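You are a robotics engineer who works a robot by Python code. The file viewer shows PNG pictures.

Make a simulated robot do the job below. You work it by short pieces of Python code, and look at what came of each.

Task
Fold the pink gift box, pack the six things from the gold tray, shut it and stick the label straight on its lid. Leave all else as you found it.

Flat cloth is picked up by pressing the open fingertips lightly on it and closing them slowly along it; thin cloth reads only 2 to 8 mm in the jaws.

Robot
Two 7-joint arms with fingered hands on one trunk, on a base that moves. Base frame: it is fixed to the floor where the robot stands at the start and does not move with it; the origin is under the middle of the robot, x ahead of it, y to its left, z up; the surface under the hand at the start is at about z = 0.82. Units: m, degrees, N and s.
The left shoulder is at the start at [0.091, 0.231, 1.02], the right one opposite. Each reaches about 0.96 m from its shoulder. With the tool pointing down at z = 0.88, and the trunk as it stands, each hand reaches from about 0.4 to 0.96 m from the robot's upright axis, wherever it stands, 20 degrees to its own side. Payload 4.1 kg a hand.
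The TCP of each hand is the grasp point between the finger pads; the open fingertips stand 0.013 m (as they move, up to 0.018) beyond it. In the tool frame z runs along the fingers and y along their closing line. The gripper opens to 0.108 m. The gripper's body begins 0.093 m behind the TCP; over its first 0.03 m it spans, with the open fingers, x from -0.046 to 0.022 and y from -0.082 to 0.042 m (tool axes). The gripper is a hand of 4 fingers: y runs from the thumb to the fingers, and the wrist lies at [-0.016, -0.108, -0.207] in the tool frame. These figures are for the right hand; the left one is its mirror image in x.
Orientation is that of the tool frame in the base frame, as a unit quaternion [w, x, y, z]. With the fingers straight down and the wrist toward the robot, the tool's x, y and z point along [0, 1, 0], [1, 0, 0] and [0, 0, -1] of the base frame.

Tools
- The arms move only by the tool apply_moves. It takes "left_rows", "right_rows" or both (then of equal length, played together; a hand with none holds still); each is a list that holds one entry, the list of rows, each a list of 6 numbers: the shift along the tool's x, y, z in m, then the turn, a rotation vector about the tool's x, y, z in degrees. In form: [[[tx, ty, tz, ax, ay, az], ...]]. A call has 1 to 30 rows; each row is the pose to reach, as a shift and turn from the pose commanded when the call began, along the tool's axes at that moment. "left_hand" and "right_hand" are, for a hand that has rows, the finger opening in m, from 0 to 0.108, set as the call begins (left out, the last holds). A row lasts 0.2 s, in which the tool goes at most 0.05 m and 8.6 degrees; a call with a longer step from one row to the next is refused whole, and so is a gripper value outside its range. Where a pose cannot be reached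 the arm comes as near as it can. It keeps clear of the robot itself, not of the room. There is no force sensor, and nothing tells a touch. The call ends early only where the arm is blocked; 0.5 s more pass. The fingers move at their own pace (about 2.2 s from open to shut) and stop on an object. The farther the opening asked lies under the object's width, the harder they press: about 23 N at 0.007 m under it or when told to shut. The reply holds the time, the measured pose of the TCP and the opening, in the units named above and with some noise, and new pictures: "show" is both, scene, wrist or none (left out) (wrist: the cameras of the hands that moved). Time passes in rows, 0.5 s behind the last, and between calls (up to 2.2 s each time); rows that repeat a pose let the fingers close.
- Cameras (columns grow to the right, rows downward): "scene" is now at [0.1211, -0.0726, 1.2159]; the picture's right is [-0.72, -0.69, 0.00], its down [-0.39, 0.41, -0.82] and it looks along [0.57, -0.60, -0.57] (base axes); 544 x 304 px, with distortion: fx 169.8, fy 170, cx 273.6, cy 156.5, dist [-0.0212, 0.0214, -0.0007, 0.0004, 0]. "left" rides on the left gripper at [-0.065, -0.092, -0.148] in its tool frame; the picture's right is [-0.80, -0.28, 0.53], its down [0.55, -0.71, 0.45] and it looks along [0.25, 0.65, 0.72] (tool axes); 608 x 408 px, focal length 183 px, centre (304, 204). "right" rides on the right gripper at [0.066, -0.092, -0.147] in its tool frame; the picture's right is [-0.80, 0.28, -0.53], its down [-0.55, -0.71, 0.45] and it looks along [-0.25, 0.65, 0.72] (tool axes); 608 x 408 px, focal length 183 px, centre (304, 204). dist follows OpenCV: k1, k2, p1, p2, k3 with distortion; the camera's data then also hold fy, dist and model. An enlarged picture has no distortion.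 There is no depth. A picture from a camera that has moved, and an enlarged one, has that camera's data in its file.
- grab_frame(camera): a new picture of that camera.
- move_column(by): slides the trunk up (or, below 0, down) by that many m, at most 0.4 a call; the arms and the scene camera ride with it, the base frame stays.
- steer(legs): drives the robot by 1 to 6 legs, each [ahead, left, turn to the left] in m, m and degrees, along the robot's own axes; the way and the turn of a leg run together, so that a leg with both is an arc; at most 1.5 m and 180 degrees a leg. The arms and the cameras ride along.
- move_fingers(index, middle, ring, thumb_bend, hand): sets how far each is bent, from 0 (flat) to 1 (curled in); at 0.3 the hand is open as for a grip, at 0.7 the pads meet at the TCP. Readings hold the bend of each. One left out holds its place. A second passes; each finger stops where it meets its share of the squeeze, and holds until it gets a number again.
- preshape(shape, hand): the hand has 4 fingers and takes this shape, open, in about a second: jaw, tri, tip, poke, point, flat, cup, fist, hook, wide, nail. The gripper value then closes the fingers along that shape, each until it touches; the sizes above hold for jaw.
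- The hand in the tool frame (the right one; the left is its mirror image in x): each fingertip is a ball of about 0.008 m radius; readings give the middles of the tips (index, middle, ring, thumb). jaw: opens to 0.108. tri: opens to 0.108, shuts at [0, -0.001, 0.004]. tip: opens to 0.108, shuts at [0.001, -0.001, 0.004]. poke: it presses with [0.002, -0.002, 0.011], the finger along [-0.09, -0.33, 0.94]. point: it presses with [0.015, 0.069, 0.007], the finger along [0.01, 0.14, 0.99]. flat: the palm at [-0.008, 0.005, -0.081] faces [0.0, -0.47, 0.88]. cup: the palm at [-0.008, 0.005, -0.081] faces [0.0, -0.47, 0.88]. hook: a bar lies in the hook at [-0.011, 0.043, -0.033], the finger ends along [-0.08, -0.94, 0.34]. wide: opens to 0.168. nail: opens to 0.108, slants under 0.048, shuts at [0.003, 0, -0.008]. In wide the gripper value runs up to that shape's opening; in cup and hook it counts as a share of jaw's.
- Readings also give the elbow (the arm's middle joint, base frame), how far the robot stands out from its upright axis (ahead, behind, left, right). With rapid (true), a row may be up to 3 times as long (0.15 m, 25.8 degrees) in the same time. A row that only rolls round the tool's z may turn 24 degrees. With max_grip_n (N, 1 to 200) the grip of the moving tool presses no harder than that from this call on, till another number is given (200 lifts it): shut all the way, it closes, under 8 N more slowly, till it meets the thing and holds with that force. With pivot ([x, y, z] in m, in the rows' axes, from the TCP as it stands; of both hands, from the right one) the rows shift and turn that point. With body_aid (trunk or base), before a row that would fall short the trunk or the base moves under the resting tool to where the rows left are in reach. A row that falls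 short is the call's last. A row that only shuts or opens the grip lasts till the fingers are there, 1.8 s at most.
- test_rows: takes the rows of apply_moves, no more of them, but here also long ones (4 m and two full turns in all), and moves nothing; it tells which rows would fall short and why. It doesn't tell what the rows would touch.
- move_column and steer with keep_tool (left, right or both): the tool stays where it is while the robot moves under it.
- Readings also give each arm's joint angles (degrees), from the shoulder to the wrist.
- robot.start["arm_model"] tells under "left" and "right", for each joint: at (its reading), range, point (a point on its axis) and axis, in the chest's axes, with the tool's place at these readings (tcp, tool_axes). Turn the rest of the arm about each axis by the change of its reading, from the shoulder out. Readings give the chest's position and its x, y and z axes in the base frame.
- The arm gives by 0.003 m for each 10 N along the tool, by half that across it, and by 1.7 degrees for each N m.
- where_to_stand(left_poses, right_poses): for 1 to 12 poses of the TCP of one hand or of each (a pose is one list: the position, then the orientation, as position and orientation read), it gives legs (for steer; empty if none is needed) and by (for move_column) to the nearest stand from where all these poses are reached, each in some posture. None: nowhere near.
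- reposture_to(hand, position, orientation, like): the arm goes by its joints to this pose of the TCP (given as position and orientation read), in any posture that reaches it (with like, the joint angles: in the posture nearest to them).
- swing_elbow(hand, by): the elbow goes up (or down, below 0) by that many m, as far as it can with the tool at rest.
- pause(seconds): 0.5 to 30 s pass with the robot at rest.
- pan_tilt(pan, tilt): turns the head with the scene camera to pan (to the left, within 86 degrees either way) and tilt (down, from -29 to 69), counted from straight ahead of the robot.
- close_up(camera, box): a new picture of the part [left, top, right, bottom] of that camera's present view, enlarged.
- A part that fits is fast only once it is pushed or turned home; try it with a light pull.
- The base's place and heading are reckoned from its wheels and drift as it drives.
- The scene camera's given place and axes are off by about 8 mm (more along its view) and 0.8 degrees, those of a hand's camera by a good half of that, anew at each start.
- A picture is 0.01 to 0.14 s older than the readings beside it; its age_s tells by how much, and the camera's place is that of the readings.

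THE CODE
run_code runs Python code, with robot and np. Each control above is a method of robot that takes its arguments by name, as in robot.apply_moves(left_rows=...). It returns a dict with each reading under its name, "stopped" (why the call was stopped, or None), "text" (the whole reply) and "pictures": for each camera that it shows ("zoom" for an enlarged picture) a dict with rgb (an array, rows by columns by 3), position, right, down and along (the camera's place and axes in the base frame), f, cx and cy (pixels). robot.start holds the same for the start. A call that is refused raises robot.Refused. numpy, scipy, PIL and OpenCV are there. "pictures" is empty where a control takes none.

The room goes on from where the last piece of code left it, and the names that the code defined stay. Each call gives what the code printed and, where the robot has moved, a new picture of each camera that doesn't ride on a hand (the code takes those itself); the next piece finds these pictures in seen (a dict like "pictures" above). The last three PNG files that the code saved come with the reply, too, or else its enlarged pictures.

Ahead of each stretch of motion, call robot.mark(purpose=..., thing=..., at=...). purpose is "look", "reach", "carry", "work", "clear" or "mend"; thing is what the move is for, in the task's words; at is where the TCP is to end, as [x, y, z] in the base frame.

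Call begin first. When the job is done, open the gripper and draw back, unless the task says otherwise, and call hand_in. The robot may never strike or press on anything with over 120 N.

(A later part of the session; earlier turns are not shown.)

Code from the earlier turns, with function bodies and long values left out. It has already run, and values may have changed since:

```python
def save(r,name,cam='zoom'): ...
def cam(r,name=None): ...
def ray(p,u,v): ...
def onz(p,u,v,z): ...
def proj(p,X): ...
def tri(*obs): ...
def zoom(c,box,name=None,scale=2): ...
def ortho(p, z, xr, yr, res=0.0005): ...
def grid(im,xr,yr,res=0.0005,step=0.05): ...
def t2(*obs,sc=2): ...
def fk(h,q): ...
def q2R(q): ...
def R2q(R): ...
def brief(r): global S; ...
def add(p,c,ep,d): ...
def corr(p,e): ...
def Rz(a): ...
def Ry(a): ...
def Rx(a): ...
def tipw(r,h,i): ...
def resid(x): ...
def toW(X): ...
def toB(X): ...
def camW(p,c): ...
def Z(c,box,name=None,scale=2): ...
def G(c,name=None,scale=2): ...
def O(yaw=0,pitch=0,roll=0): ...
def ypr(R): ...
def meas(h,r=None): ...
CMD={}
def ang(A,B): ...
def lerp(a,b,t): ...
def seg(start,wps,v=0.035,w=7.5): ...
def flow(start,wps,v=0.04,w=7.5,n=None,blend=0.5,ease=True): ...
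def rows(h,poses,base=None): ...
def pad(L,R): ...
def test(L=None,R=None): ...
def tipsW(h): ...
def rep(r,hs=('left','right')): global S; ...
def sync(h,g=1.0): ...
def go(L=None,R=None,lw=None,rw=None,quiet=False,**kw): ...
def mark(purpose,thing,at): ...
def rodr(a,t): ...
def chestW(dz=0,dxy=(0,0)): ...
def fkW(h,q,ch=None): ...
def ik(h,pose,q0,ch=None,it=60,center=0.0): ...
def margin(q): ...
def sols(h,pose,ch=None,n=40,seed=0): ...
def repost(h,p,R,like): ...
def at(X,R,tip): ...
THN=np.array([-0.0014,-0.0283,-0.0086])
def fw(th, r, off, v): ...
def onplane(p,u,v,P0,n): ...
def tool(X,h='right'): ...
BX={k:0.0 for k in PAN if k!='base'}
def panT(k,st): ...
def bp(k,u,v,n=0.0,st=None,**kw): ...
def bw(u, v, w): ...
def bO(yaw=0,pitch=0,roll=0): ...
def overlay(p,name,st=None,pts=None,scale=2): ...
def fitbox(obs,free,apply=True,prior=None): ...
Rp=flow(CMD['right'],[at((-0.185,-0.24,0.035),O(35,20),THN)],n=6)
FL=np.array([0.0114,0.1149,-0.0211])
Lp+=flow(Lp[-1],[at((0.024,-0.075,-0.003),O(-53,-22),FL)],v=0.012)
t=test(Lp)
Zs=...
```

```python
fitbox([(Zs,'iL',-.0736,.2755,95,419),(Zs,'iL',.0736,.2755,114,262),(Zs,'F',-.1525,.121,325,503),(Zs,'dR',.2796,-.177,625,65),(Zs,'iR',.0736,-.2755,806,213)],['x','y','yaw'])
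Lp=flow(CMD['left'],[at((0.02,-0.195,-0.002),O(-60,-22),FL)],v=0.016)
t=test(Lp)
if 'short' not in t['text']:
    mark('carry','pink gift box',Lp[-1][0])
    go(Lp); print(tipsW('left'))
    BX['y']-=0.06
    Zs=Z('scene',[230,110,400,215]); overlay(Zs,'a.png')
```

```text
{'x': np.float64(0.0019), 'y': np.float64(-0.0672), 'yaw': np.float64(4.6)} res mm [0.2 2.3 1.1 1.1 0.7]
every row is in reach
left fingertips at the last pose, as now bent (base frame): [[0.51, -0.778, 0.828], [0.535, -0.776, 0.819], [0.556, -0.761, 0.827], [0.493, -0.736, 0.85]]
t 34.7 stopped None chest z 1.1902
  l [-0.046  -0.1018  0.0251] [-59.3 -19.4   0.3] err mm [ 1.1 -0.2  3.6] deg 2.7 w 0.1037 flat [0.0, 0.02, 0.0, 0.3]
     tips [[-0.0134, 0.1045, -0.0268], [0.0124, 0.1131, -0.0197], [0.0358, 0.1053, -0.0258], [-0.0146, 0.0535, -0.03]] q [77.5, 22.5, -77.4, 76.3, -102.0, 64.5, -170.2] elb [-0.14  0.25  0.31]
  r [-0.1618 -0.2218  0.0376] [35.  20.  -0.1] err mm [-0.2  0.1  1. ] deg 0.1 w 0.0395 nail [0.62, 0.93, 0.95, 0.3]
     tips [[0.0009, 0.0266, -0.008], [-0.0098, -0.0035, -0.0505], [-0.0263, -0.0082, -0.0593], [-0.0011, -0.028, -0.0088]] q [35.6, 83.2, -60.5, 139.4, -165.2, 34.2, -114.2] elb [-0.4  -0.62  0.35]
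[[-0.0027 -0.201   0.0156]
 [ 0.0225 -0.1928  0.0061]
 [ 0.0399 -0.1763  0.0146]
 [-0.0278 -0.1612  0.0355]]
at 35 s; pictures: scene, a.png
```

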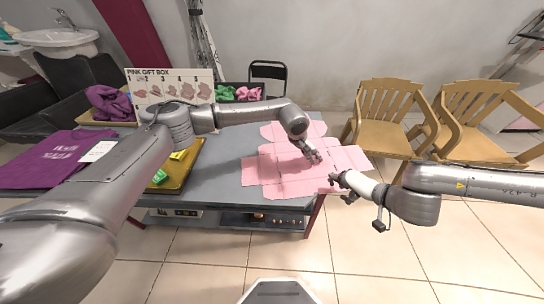

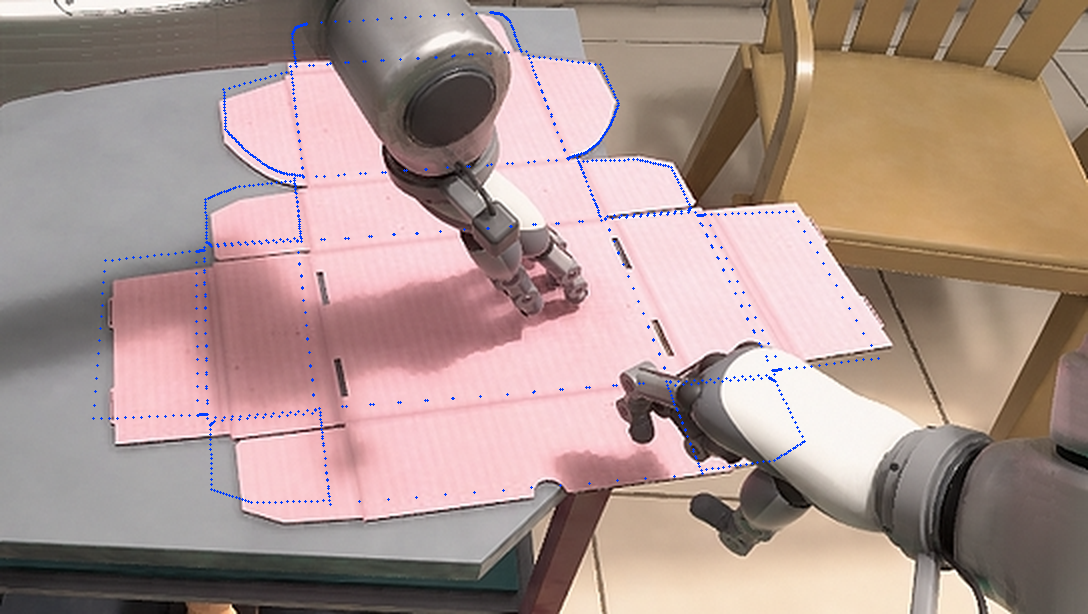

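```python
fitbox([(Zs,'iL',-.0736,.2755,115,443),(Zs,'iL',.0736,.2755,113,282),(Zs,'F',-.1525,.121,364,519),(Zs,'dR',.2796,-.177,603,65),(Zs,'iR',.0736,-.2755,797,204),(Zs,'iR',-.0736,-.2755,892,346),(Zs,'dL',.2796,.177,220,103)],['x','y','yaw'])
def fwb(th,r,off,v): return bp('F',-0.0795-r,v,-off,F=th)
Lp=flow(CMD['left'],[at((0.02,-0.19,0.022),O(-59,-22),FL),at(bw(0.025,0.025,0.022),O(-53,-22),FL),at(bw(0.025,0.03,0.000),O(-53,-22),FL)],v=0.03)
RF=O(35,25)
Rp=flow(CMD['right'],[at(fwb(0,0.095,-0.012,-0.088),RF,THN),at(fwb(0,0.092,0.013,-0.086),RF,THN),at(fwb(0,0.062,0.012,-0.078),RF,THN)],v=0.014)
t=test(Lp,Rp)
if 'short' not in t['text']:
    mark('reach','pink gift box front wall',Rp[-1][0])
    go(Lp,Rp); print(tipsW('left'),tipsW('right'))
    Zs=Z('scene',[250,140,370,215]); overlay(Zs,'a.png'); A=Z('right',[180,100,420,330]); overlay(A,'b.png')
```

```text
{'x': np.float64(-0.0047), 'y': np.float64(-0.1397), 'yaw': np.float64(7.6)} res mm [0.7 1.6 1.1 5.3 1.6 2.4 2.5]
every row is in reach
left fingertips at the last pose, as now bent (base frame): [[0.521, -0.693, 0.83], [0.546, -0.687, 0.82], [0.564, -0.671, 0.829], [0.499, -0.654, 0.852]]
right fingertips at the last pose, as now bent (base frame): [[0.421, -0.769, 0.833], [0.384, -0.799, 0.859], [0.386, -0.818, 0.864], [0.377, -0.793, 0.811]]
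t 36.6 stopped None chest z 1.193
  l [-0.0632 -0.0246  0.0265] [-53.2 -20.1   0.2] err mm [-1.3 -2.4  3. ] deg 1.9 w 0.1037 flat [0.0, 0.0, 0.0, 0.3]
     tips [[-0.0134, 0.1045, -0.0268], [0.0104, 0.1173, -0.0224], [0.0358, 0.1053, -0.0258], [-0.0146, 0.0535, -0.03]] q [74.2, 33.7, -77.4, 88.7, -104.8, 65.2, -162.4] elb [-0.16  0.32  0.32]
  r [-0.1111 -0.2176 -0.0059] [35.2 24.7  0.2] err mm [ 0.3  0.2 -0.1] deg 0.4 w 0.0395 nail [0.62, 0.93, 0.95, 0.29]
     tips [[0.0009, 0.0266, -0.008], [-0.0098, -0.0035, -0.0505], [-0.0263, -0.0082, -0.0593], [-0.0011, -0.028, -0.0088]] q [17.2, 70.3, -42.0, 124.1, -155.2, 24.6, -138.5] elb [-0.43 -0.6   0.24]
[[-0.0096 -0.1185  0.0157]
 [ 0.0158 -0.1127  0.0072]
 [ 0.0301 -0.0894  0.0146]
 [-0.0386 -0.0818  0.0362]] [[-0.0946 -0.2049  0.0125]
 [-0.1252 -0.2397  0.0385]
 [-0.1222 -0.2578  0.0445]
 [-0.1343 -0.2352 -0.0096]]
at 37 s; pictures: scene, a.png, b.png
```

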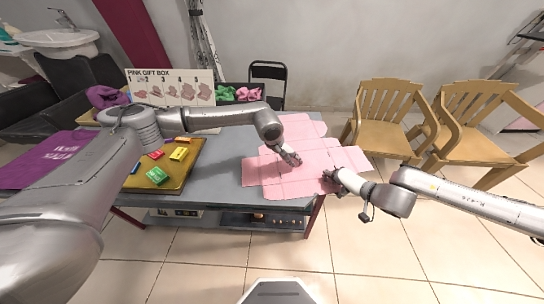

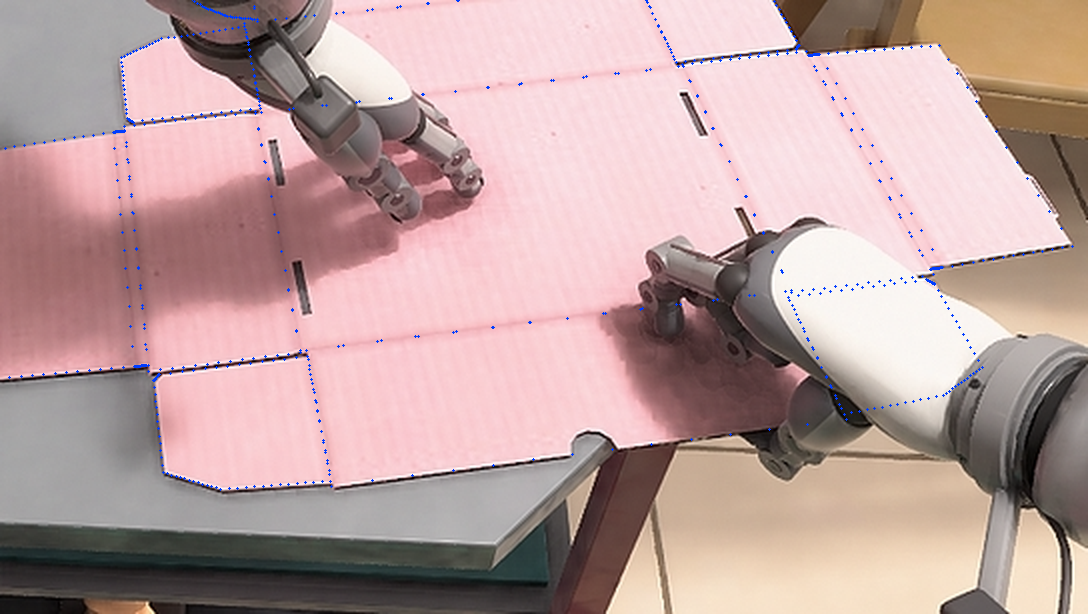

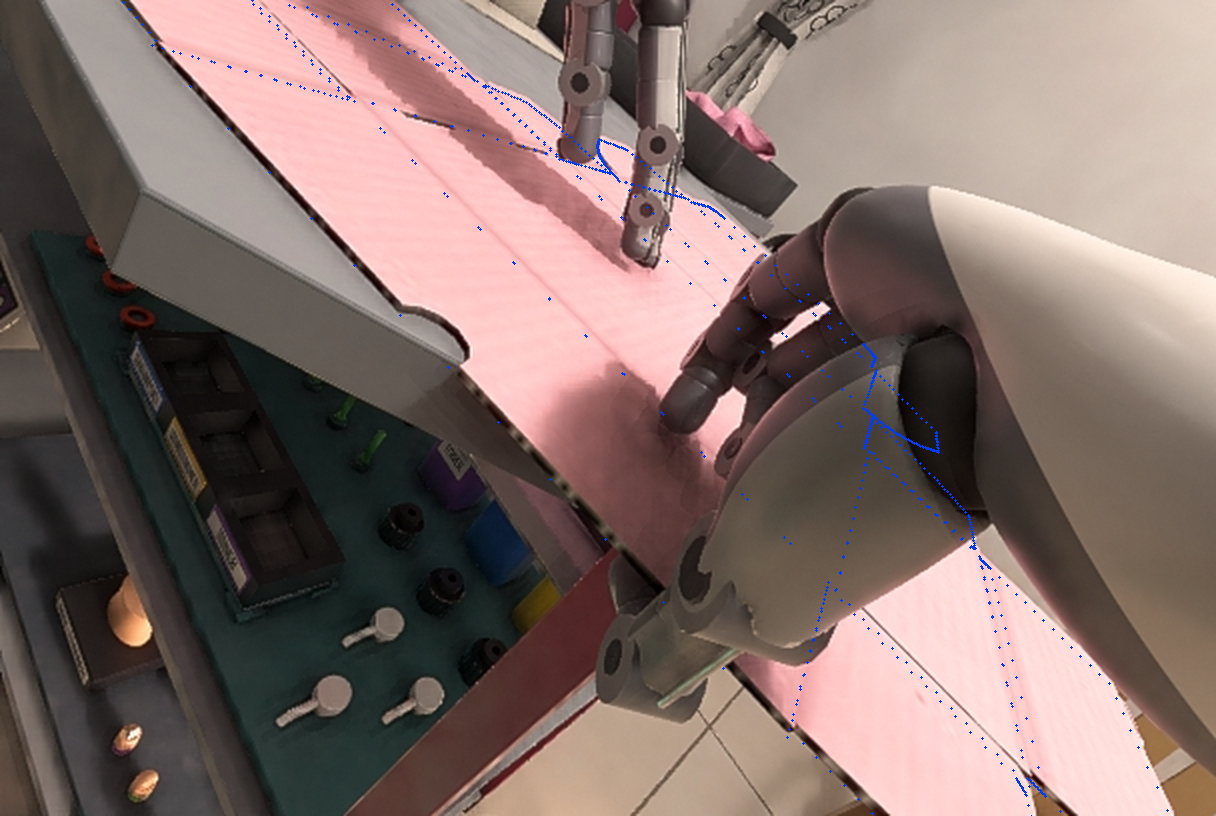

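```python
Rp=[at(fwb(a,r_,0.009,-0.075),O(35-a*0.1,25-a*0.05),THN) for a,r_ in[(3,.061),(10,.060),(20,.059),(32,.058),(45,.058),(58,.057),(71,.057),(84,.056),(96,.056),(106,.056),(112,.056)]]
t=test(None,Rp)
if 'short' not in t['text']:
    mark('work','pink gift box front wall',Rp[-1][0])
    go(None,Rp); print(tipsW('right'))
    BX['F']=112
    Zs=Z('scene',[250,140,370,215]); overlay(Zs,'a.png'); A=G('right'); overlay(A,'b.png'); B=G('left'); overlay(B,'c.png')
```

```text
every row is in reach
right fingertips at the last pose, as now bent (base frame): [[0.502, -0.777, 0.895], [0.463, -0.799, 0.925], [0.461, -0.817, 0.931], [0.452, -0.792, 0.878]]
t 39.3 stopped None chest z 1.1904
  l [-0.058  -0.0249  0.0283] [-51.7 -19.2   0.8] err mm [ 3.8 -2.8  4.8] deg 3.2 w 0.0 flat [0.0, 0.0, 0.0, 0.3]
     tips [[-0.0134, 0.1045, -0.0268], [0.0173, 0.1162, -0.0227], [0.0358, 0.1053, -0.0258], [-0.0146, 0.0535, -0.03]] q [74.6, 34.2, -77.1, 89.5, -105.9, 64.9, -160.5] elb [-0.16  0.33  0.32]
  r [-0.036  -0.2099  0.0568] [24.  18.9 -0.1] err mm [-1.4 -0.2 -1.8] deg 0.6 w 0.039 nail [0.62, 0.93, 0.95, 0.29]
     tips [[0.0009, 0.0266, -0.008], [-0.0098, -0.0035, -0.0505], [-0.0263, -0.0082, -0.0593], [-0.0011, -0.028, -0.0088]] q [31.4, 65.5, -39.2, 121.9, -144.7, 47.4, -136.8] elb [-0.36 -0.57  0.25]
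[[-0.0157 -0.1999  0.073 ]
 [-0.05   -0.2267  0.1035]
 [-0.05   -0.2448  0.1103]
 [-0.0623 -0.2228  0.0561]]
at 39 s; pictures: scene, a.png, b.png, c.png
```

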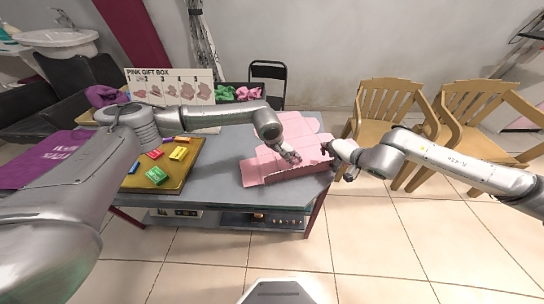

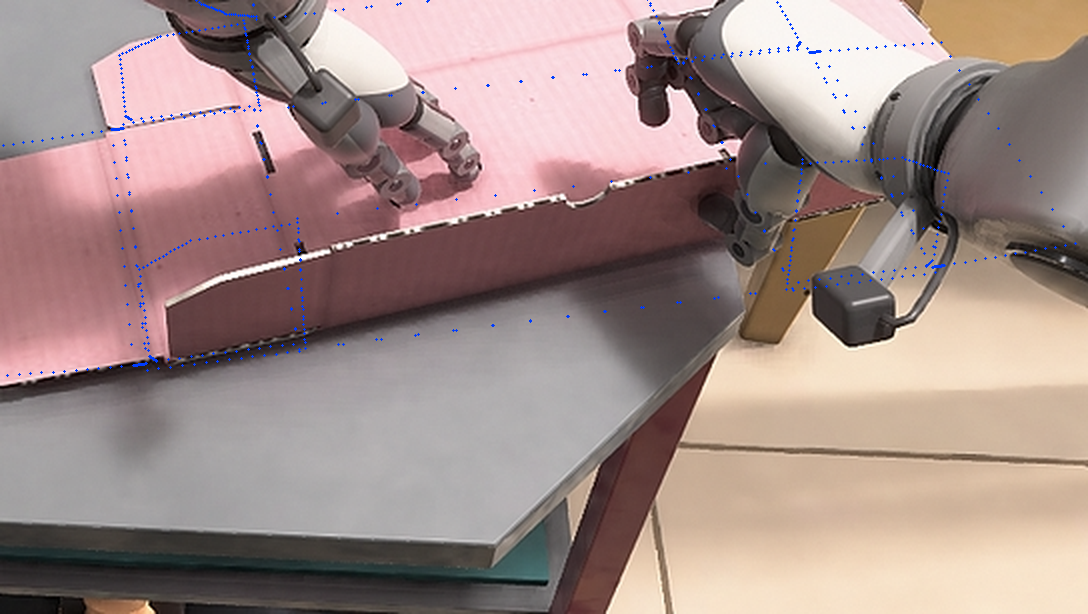

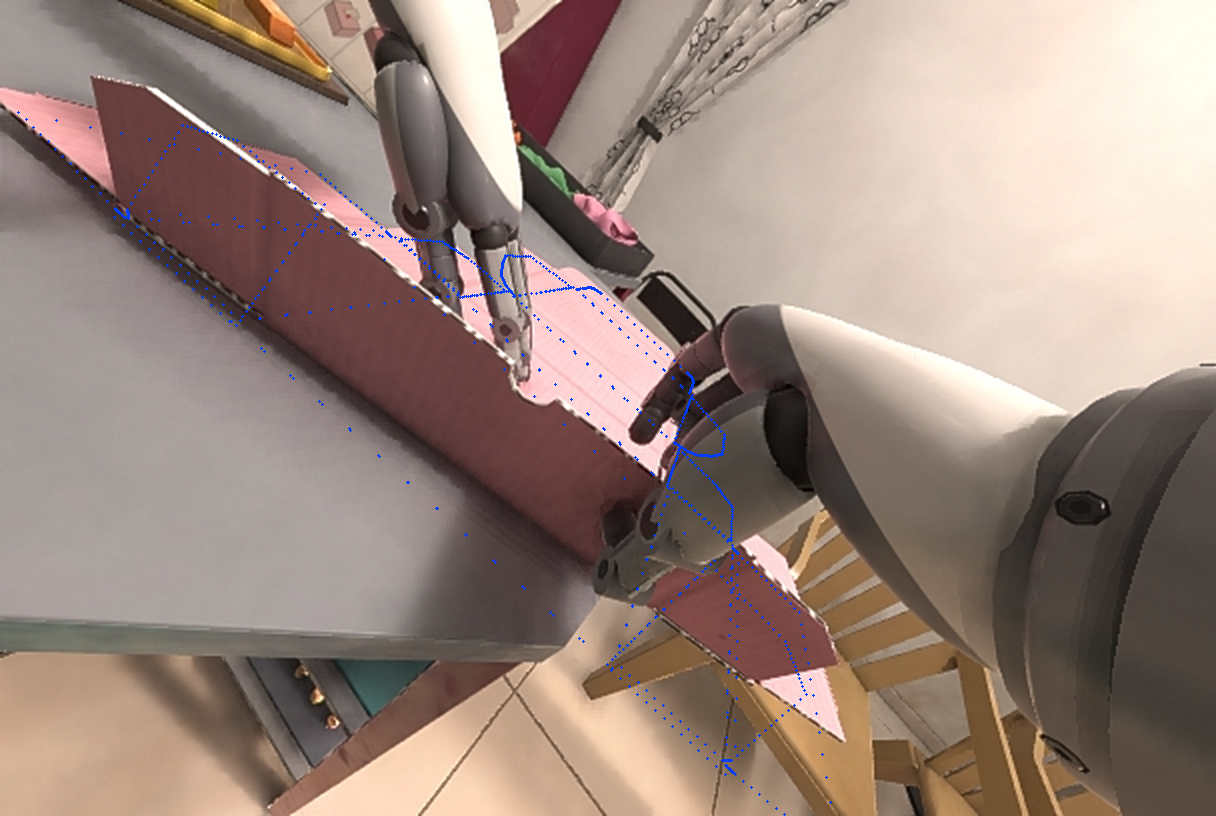

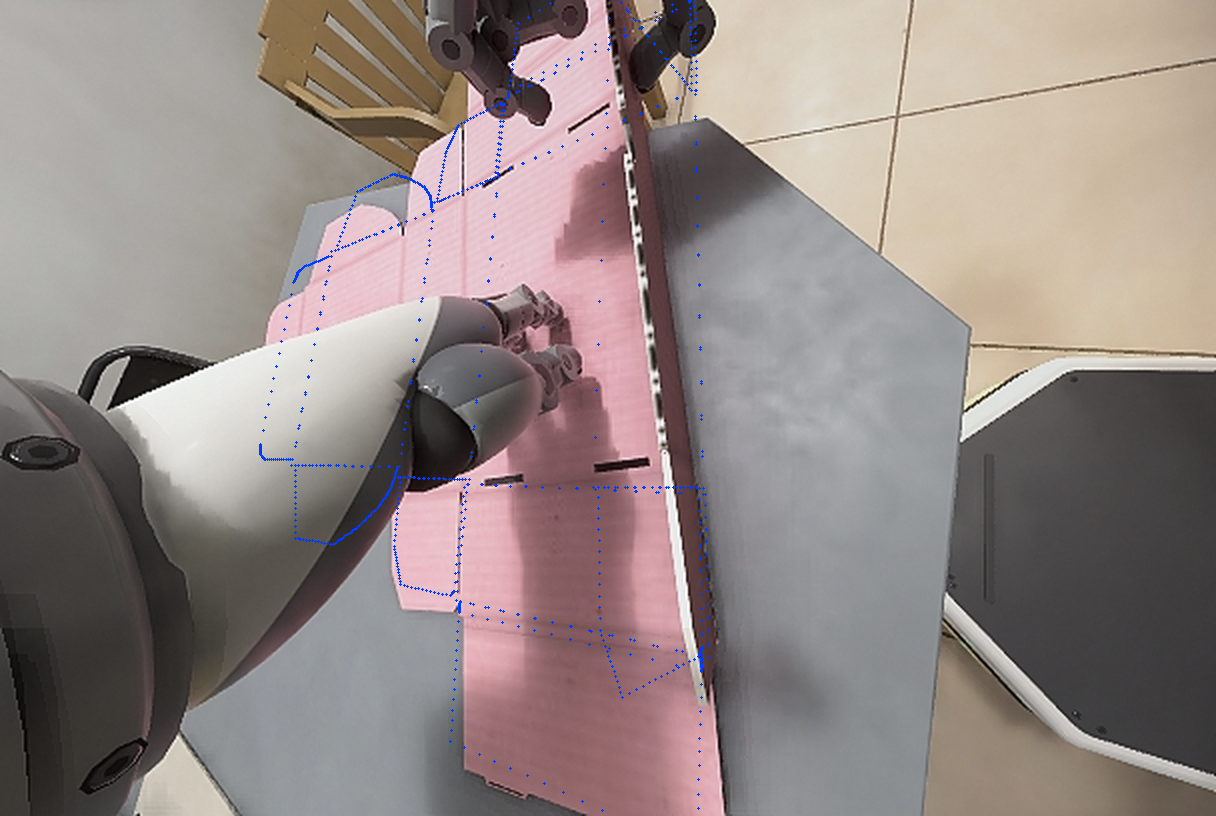

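```python
Zs2=Z('scene',[230,100,400,205],'a.png')
BX['F']=80; BX['yaw']=17
st=fitbox([(Zs,'eBL',.135,.196,92,67),(Zs,'eFL',-.135,.196,167,303),(Zs,'F',-.1525,.121,333,246),(Zs,'base',.0589,.1175,257,133),(Zs,'base',.026,.1175,270,171),
 (A,'eFL',-.135,.196,92,77),(A,'eFR',-.135,-.196,836,665),(A,'iR',-.0736,-.2755,843,741),(B,'base',-.0582,.1175,649,462),(B,'base',-.0257,.1175,595,468),(B,'base',-.0582,-.1175,608,106),(B,'base',-.0257,-.1175,569,131),(B,'iL',.0736,.2755,464,769)],['x','y','yaw','F','rx','ry','z'])
overlay(Zs2,'b.png')
```

```text
{'x': np.float64(0.0128), 'y': np.float64(-0.137), 'yaw': np.float64(14.7), 'F': np.float64(81.1), 'rx': np.float64(-0.0), 'ry': np.float64(3.1), 'z': np.float64(0.0095)} res mm [0.8 0.7 0.4 2.3 2.2 0.7 2.7 1.1 0.9 1.5 2.4 2.4 1.1]
at 39 s; pictures: a.png, b.png
```

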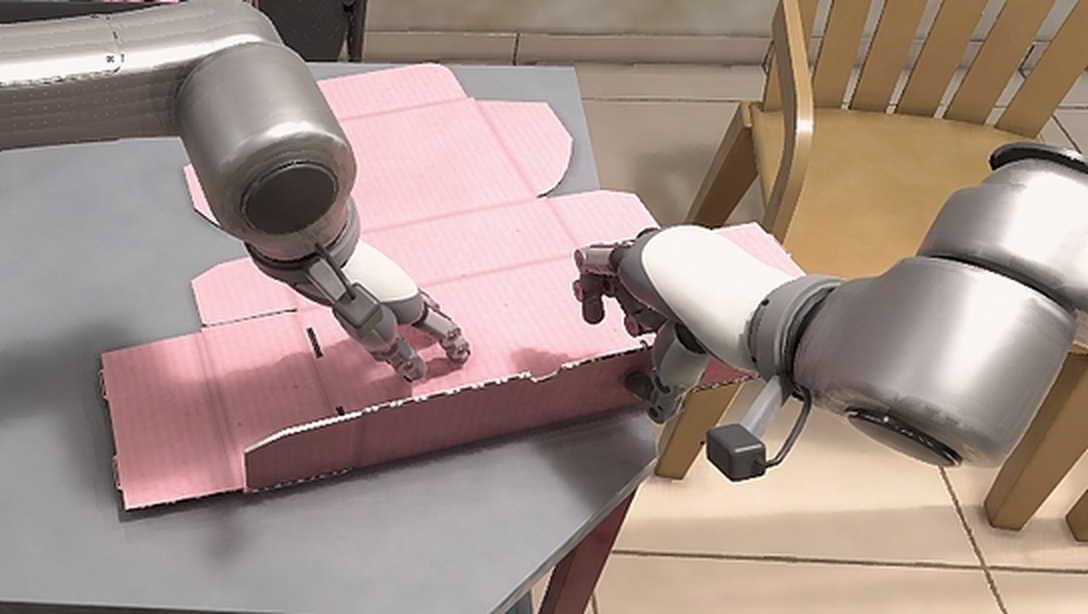

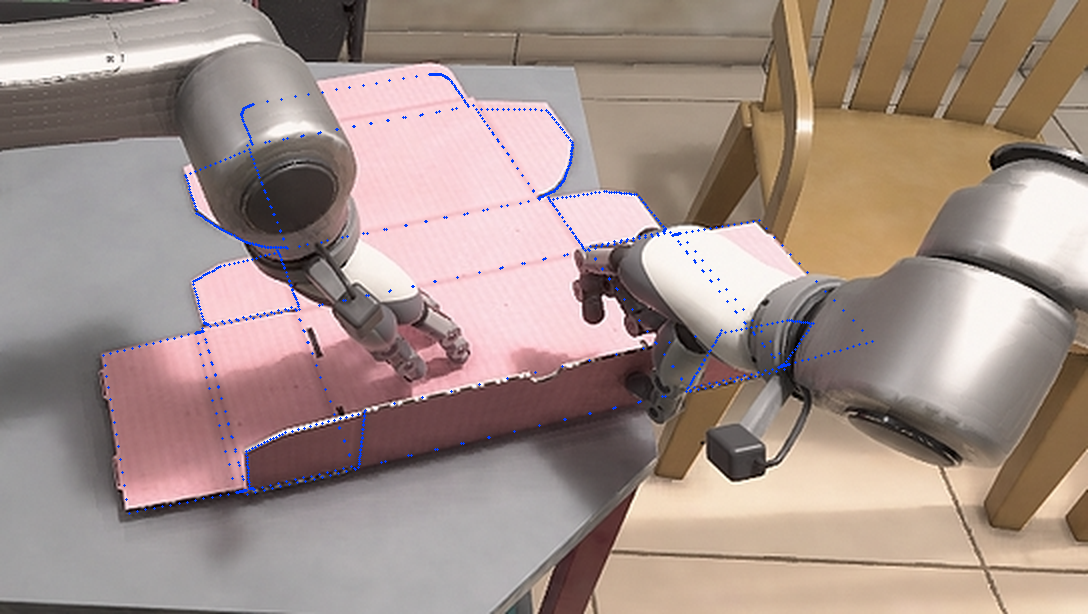

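```python
p,R=CMD['right']; d=Rz(14)@np.array([-1,0,0.])
Rp=flow(CMD['right'],[(p+d*0.045+[0,0.004,-0.008],R)],v=0.015)
mark('clear','pink gift box front wall',Rp[-1][0])
go(None,Rp); print(tipsW('right'),tipsW('left'))
Zs=Z('scene',[250,140,370,215]); overlay(Zs,'a.png'); A=G('right'); overlay(A,'b.png'); B=G('left'); overlay(B,'c.png')
```

```text
t 40.8 stopped None chest z 1.1905
  l [-0.0602 -0.0219  0.0279] [-52.  -19.3   0.6] err mm [1.6 0.2 4.4] deg 2.9 w 0.0 flat [0.0, 0.02, 0.0, 0.3]
     tips [[-0.014, 0.1039, -0.0254], [0.01, 0.112, -0.0183], [0.0358, 0.1053, -0.0258], [-0.0146, 0.0535, -0.03]] q [74.5, 34.2, -77.1, 89.4, -105.6, 65.0, -160.8] elb [-0.15  0.33  0.32]
  r [-0.0777 -0.2179  0.0499] [23.9 19.2 -0.2] err mm [ 0.5 -1.3 -0.7] deg 0.3 w 0.0394 nail [0.62, 0.93, 0.95, 0.31]
     tips [[0.0009, 0.0266, -0.008], [-0.0098, -0.0035, -0.0505], [-0.0263, -0.0082, -0.0593], [-0.0004, -0.0276, -0.0103]] q [25.4, 68.3, -37.1, 128.7, -149.0, 47.8, -132.9] elb [-0.39 -0.59  0.25]
[[-0.0576 -0.2079  0.0662]
 [-0.092  -0.2348  0.0965]
 [-0.0921 -0.2528  0.1033]
 [-0.1045 -0.2302  0.0506]] [[-0.0057 -0.1144  0.0173]
 [ 0.0166 -0.1037  0.0082]
 [ 0.0345 -0.0849  0.0177]
 [-0.0346 -0.0786  0.0383]]
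at 41 s; pictures: scene, a.png, b.png, c.png
```

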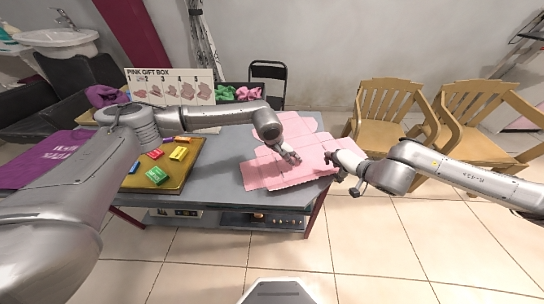

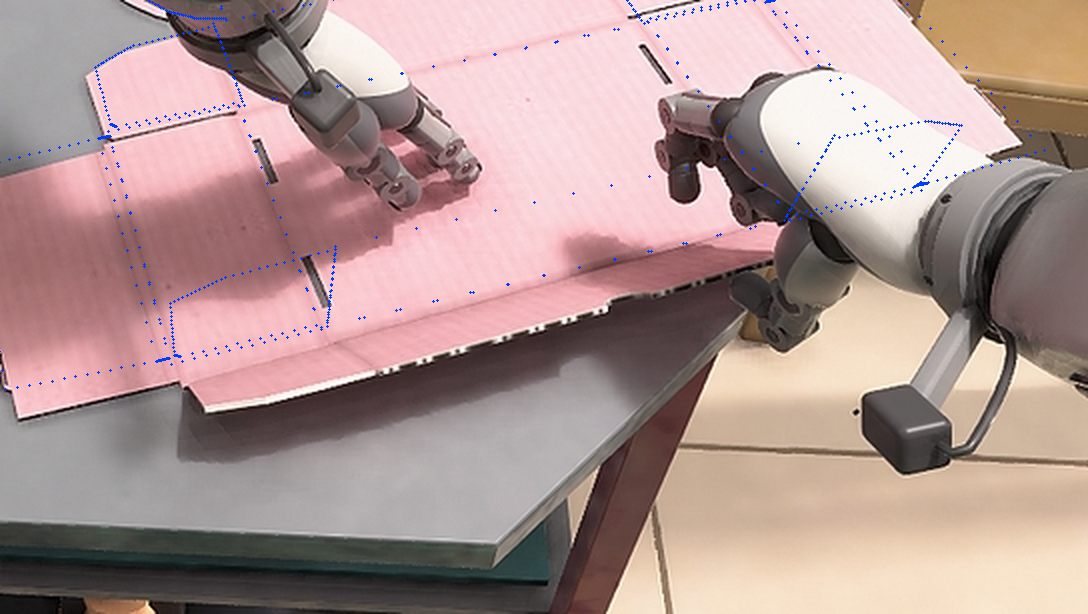

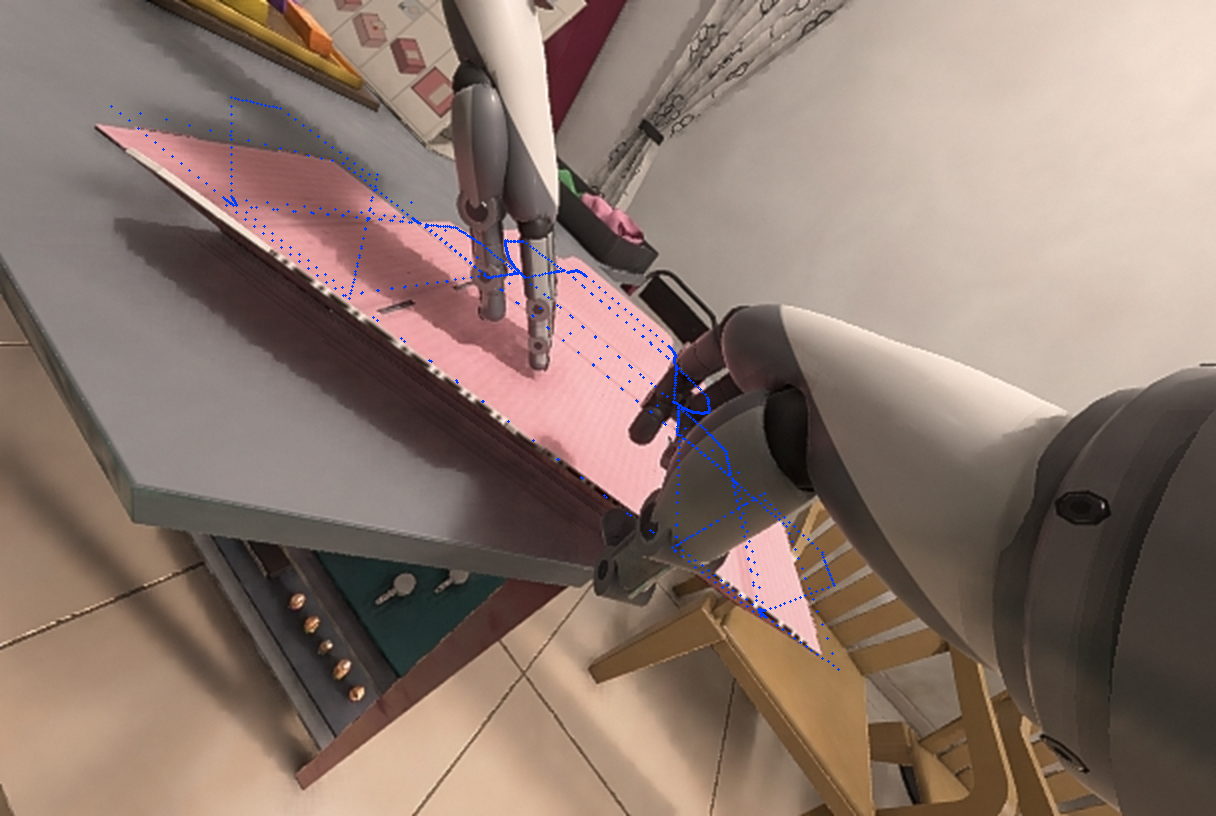

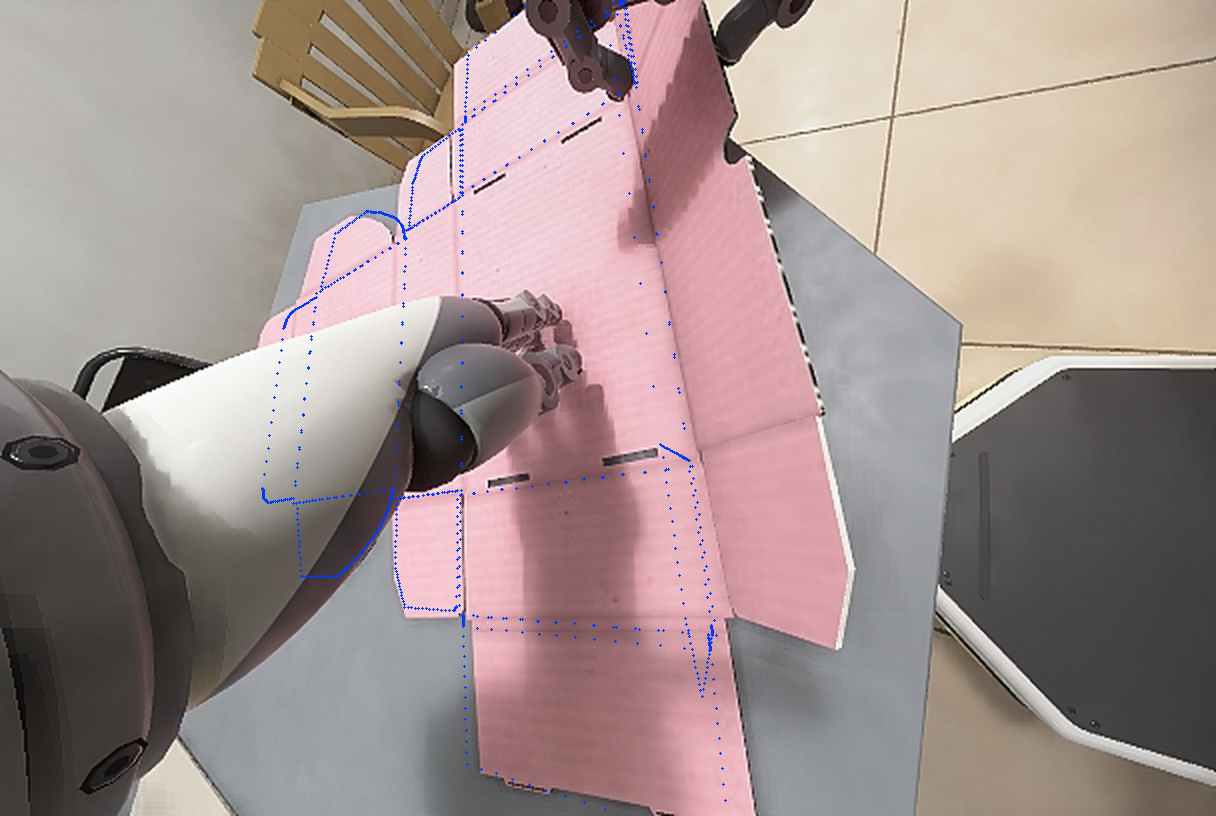

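```python
BX.update(F=42,rx=0,ry=0,z=0.002)
st=fitbox([(Zs,'eBL',.135,.196,85,80),(Zs,'eFL',-.135,.196,205,410),(Zs,'F',-.1525,.121,377,374),(Zs,'base',.0589,.1175,258,141),(Zs,'base',.026,.1175,273,182),(Zs,'base',.0589,-.1175,643,45),(Zs,'base',.026,-.1175,668,82),(Zs,'iR',-.0736,-.2755,1018,146),(Zs,'iL',-.0736,.2755,20,417),
 (B,'base',-.0582,.1175,657,453),(B,'base',-.0257,.1175,603,462),(B,'base',-.0582,-.1175,601,119),(B,'base',-.0257,-.1175,562,141),(B,'iL',.0736,.2755,481,772),(B,'eFL',-.135,.196,837,647),(B,'F',-.1525,.121,818,416)],['x','y','yaw','F','rx','ry','z'])
R_,t_=panT('F',BX); print('thumb in wall frame',R_.T@(tipsW('right')[3]-t_))
B2=Z('left',[320,0,420,67],'a.png'); A2=Z('right',[270,220,370,310],'b.png')
```

```text
{'x': np.float64(0.0149), 'y': np.float64(-0.1363), 'yaw': np.float64(17.3), 'F': np.float64(43.4), 'rx': np.float64(0.1), 'ry': np.float64(0.8), 'z': np.float64(0.003)} res mm [1.8 0.5 1.2 1.7 1.  0.6 1.2 4.  0.8 0.6 1.3 2.6 3.4 1.8 1.1 1.2]
thumb in wall frame [-0.1566 -0.0541 -0.0102]
at 41 s; pictures: a.png, b.png
```

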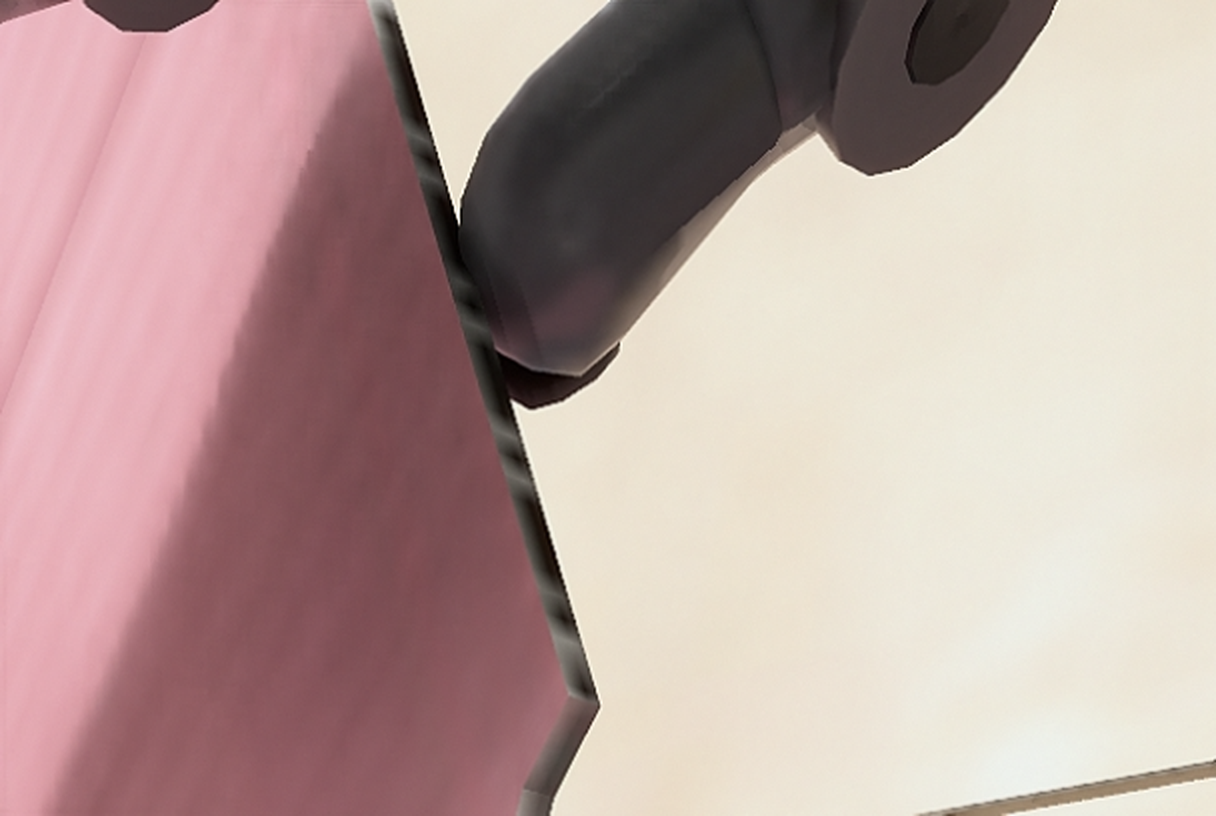

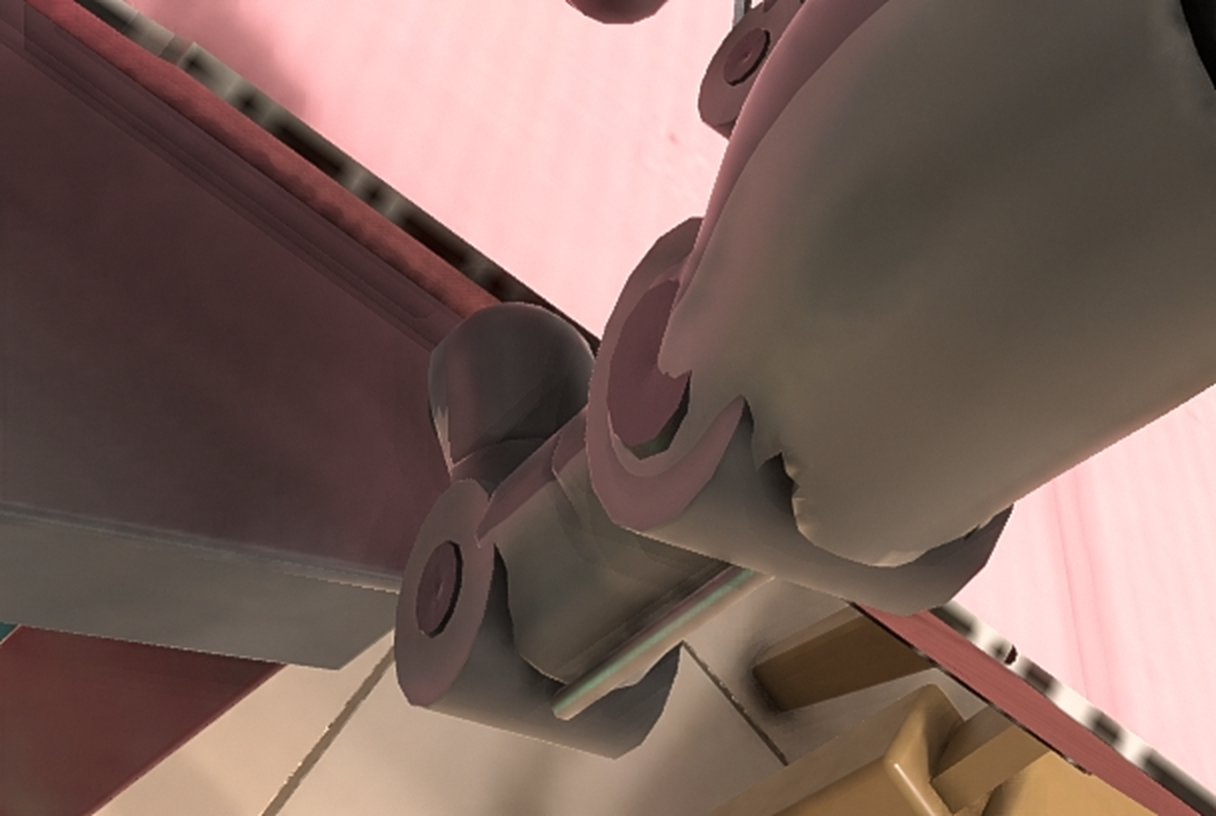

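```python
RF=O(28,22)
Rp=flow(CMD['right'],[at(fwb(30,0.092,0.012,-0.05),RF,THN),at(fwb(12,0.09,0.006,-0.035),RF,THN)],v=0.014)
print(Rp[-1][0]+RF@THN)
mark('clear','pink gift box front wall',Rp[-1][0])
go(None,Rp); print(tipsW('right'),tipsW('left'))
Zs=Z('scene',[250,140,370,215]); overlay(Zs,'a.png'); B=G('left'); overlay(B,'c.png')
```

```text
[-0.1357 -0.2198  0.0182]
t 42.5 stopped None chest z 1.1899
  l [-0.0616 -0.0215  0.0278] [-52.3 -19.6   0.3] err mm [0.2 0.7 4.3] deg 2.5 w 0.0 flat [0.0, 0.01, 0.0, 0.3]
     tips [[-0.014, 0.1039, -0.0254], [0.011, 0.1133, -0.0196], [0.0358, 0.1053, -0.0258], [-0.0146, 0.0535, -0.03]] q [74.5, 34.1, -77.2, 89.2, -105.2, 65.2, -161.4] elb [-0.15  0.33  0.32]
  r [-0.111  -0.2052  0.0199] [27.9 21.6 -0.1] err mm [-0.7 -0.5 -1. ] deg 0.4 w 0.0397 nail [0.62, 0.93, 0.95, 0.28]
     tips [[0.0009, 0.0266, -0.008], [-0.0098, -0.0035, -0.0505], [-0.0263, -0.0082, -0.0593], [-0.0012, -0.0287, -0.0084]] q [18.8, 67.4, -37.7, 131.0, -156.1, 42.3, -133.1] elb [-0.42 -0.59  0.23]
[[-0.0922 -0.1942  0.0371]
 [-0.1258 -0.224   0.0656]
 [-0.1248 -0.2422  0.072 ]
 [-0.1368 -0.2202  0.0171]] [[-0.0076 -0.1142  0.0167]
 [ 0.0164 -0.1043  0.0082]
 [ 0.0327 -0.0849  0.0169]
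 [-0.0363 -0.0783  0.038 ]]
at 43 s; pictures: scene, a.png, c.png
```

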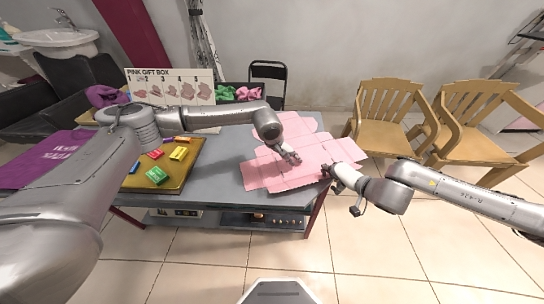

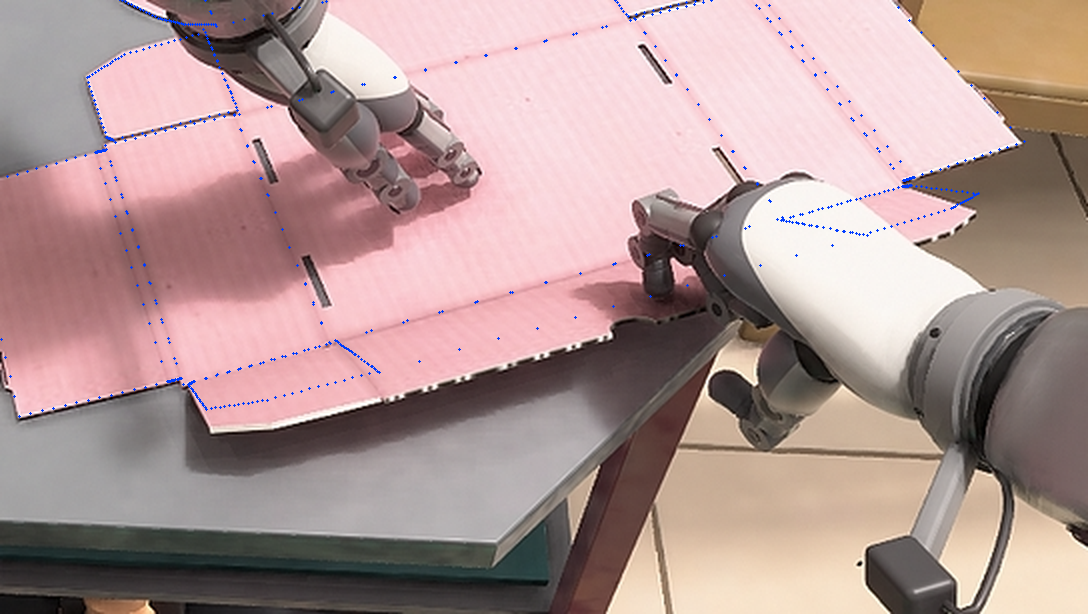

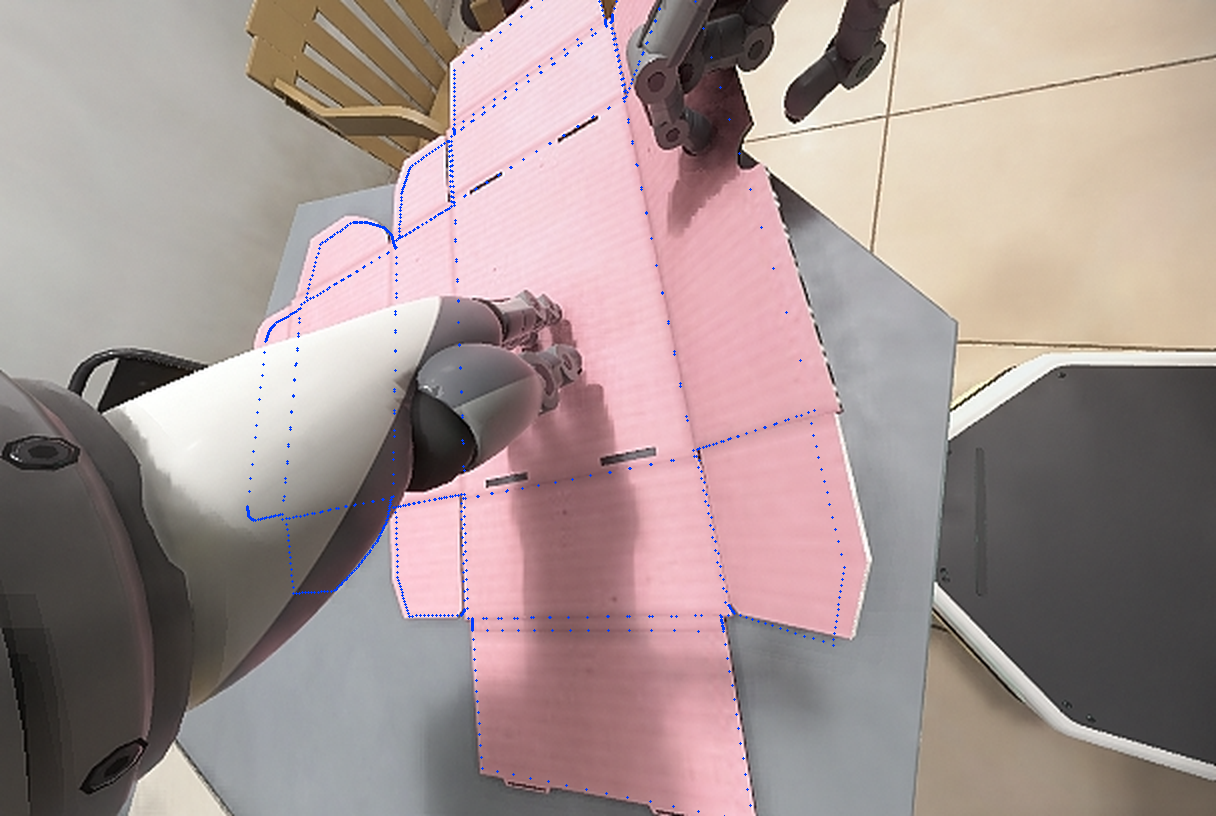

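```python
st=fitbox([(Zs,'eFL',-.135,.196,210,429),(Zs,'F',-.1525,.121,384,400),(Zs,'eFR',-.135,-.196,973,211),(B,'eFL',-.135,.196,851,637),(B,'F',-.1525,.121,836,411)],['F'])
R_,t_=panT('F',BX); print('index in wall frame',R_.T@(tipsW('right')[0]-t_))
```

```text
{'F': np.float64(33.6)} res mm [0.2 0.5 3.2 0.3 0.4]
index in wall frame [-0.1312 -0.0234  0.0047]
at 43 s; pictures: none, as the robot has not moved
```

```python
BX.update(rx=0,ry=0,z=0.002)
HR=O(-55,-24)
Lp=flow(CMD['left'],[at((0.018,-0.106,0.02),O(-53,-22),FL),at(bw(0.04,0.008,0.02),HR,FL),at(bw(0.042,0.008,-0.004),HR,FL)],v=0.02)
RF=O(20,20)
Rp=flow(CMD['right'],[at(fwb(36,0.062,0.012,-0.035),RF,THN)],v=0.012,n=len(Lp))
Rp+=[at(fwb(a,r_,0.009,-0.035),O(19,20-max(0,a-90)*0.15),THN) for a,r_ in[(46,.062),(58,.061),(71,.060),(84,.060),(96,.059),(108,.059),(119,.058),(129,.058),(136,.058),(139,.058)]]
t=test(Lp,Rp)
if 'short' not in t['text']:
    mark('work','pink gift box front wall',Rp[-1][0])
    go(Lp,Rp); print(tipsW('right'),tipsW('left'))
    BX['F']=135
    Zs=Z('scene',[250,130,370,205]); overlay(Zs,'a.png'); A=G('right'); overlay(A,'b.png'); B=G('left'); overlay(B,'c.png')
```

```text
left hand would fall short: row 5, 6 (row 5: joint 7 at its end (1 is at the shoulder); short by 0.007 m and 0.0 degrees; another posture of the arm reaches the last pose; with body_aid the robot looks for a place from which the rows are in reach)
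left fingertips at the last pose, as now bent (base frame): [[0.555, -0.708, 0.826], [0.58, -0.703, 0.816], [0.6, -0.687, 0.825], [0.535, -0.668, 0.85]]
right fingertips at the last pose, as now bent (base frame): [[0.557, -0.748, 0.878], [0.52, -0.766, 0.913], [0.518, -0.783, 0.92], [0.504, -0.76, 0.867]]
at 43 s; pictures: scene
```

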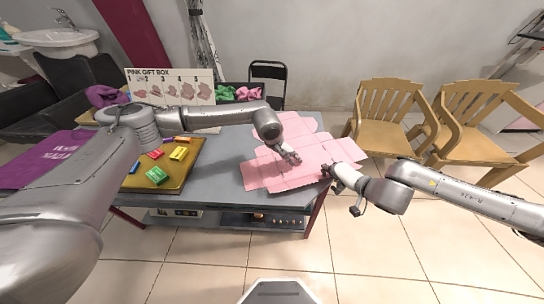

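```python
HR=O(-50,-24)
Lp=flow(CMD['left'],[at((0.018,-0.106,0.02),O(-52,-22),FL),at(bw(0.044,0.008,0.02),HR,FL),at(bw(0.046,0.008,-0.004),HR,FL)],v=0.02)
t=test(Lp,Rp)
if 'short' not in t['text']:
    mark('work','pink gift box front wall',Rp[-1][0])
    go(Lp,Rp); print(tipsW('right'),tipsW('left'))
    BX['F']=135
    Zs=Z('scene',[250,130,370,205]); overlay(Zs,'a.png'); A=G('right'); overlay(A,'b.png'); B=G('left'); overlay(B,'c.png')
```

```text
every row is in reach
left fingertips at the last pose, as now bent (base frame): [[0.559, -0.709, 0.826], [0.583, -0.703, 0.816], [0.602, -0.685, 0.825], [0.536, -0.672, 0.85]]
right fingertips at the last pose, as now bent (base frame): [[0.557, -0.748, 0.878], [0.52, -0.766, 0.913], [0.518, -0.783, 0.92], [0.504, -0.76, 0.867]]
t 46.0 stopped None chest z 1.1922
  l [-0.0216 -0.0364  0.0285] [-49.4 -22.1   0.5] err mm [ 3.6 -1.   5. ] deg 2.0 w 0.0 flat [0.0, 0.0, 0.0, 0.3]
     tips [[-0.014, 0.1039, -0.0254], [0.0134, 0.119, -0.0272], [0.0346, 0.1055, -0.0261], [-0.0146, 0.0535, -0.03]] q [76.1, 29.3, -77.1, 78.0, -102.2, 66.8, -165.3] elb [-0.14  0.3   0.32]
  r [ 0.0127 -0.1717  0.0458] [19.2 12.5 -0.1] err mm [-0.3 -0.6  1.1] deg 0.2 w 0.0373 nail [0.62, 0.93, 0.95, 0.3]
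     tips [[0.0009, 0.0266, -0.008], [-0.0098, -0.0035, -0.0505], [-0.0263, -0.0082, -0.0593], [-0.0017, -0.0245, -0.0093]] q [39.1, 53.4, -40.8, 111.8, -143.7, 59.7, -139.4] elb [-0.3  -0.52  0.21]
[[ 0.0353 -0.1629  0.0594]
 [ 0.0023 -0.1856  0.0944]
 [ 0.0016 -0.2033  0.102 ]
 [-0.0113 -0.1818  0.0496]] [[ 0.0367 -0.1258  0.0128]
 [ 0.067  -0.1191  0.0089]
 [ 0.0747 -0.0955  0.0132]
 [ 0.0068 -0.0921  0.036 ]]
at 46 s; pictures: scene, a.png, b.png, c.png
```

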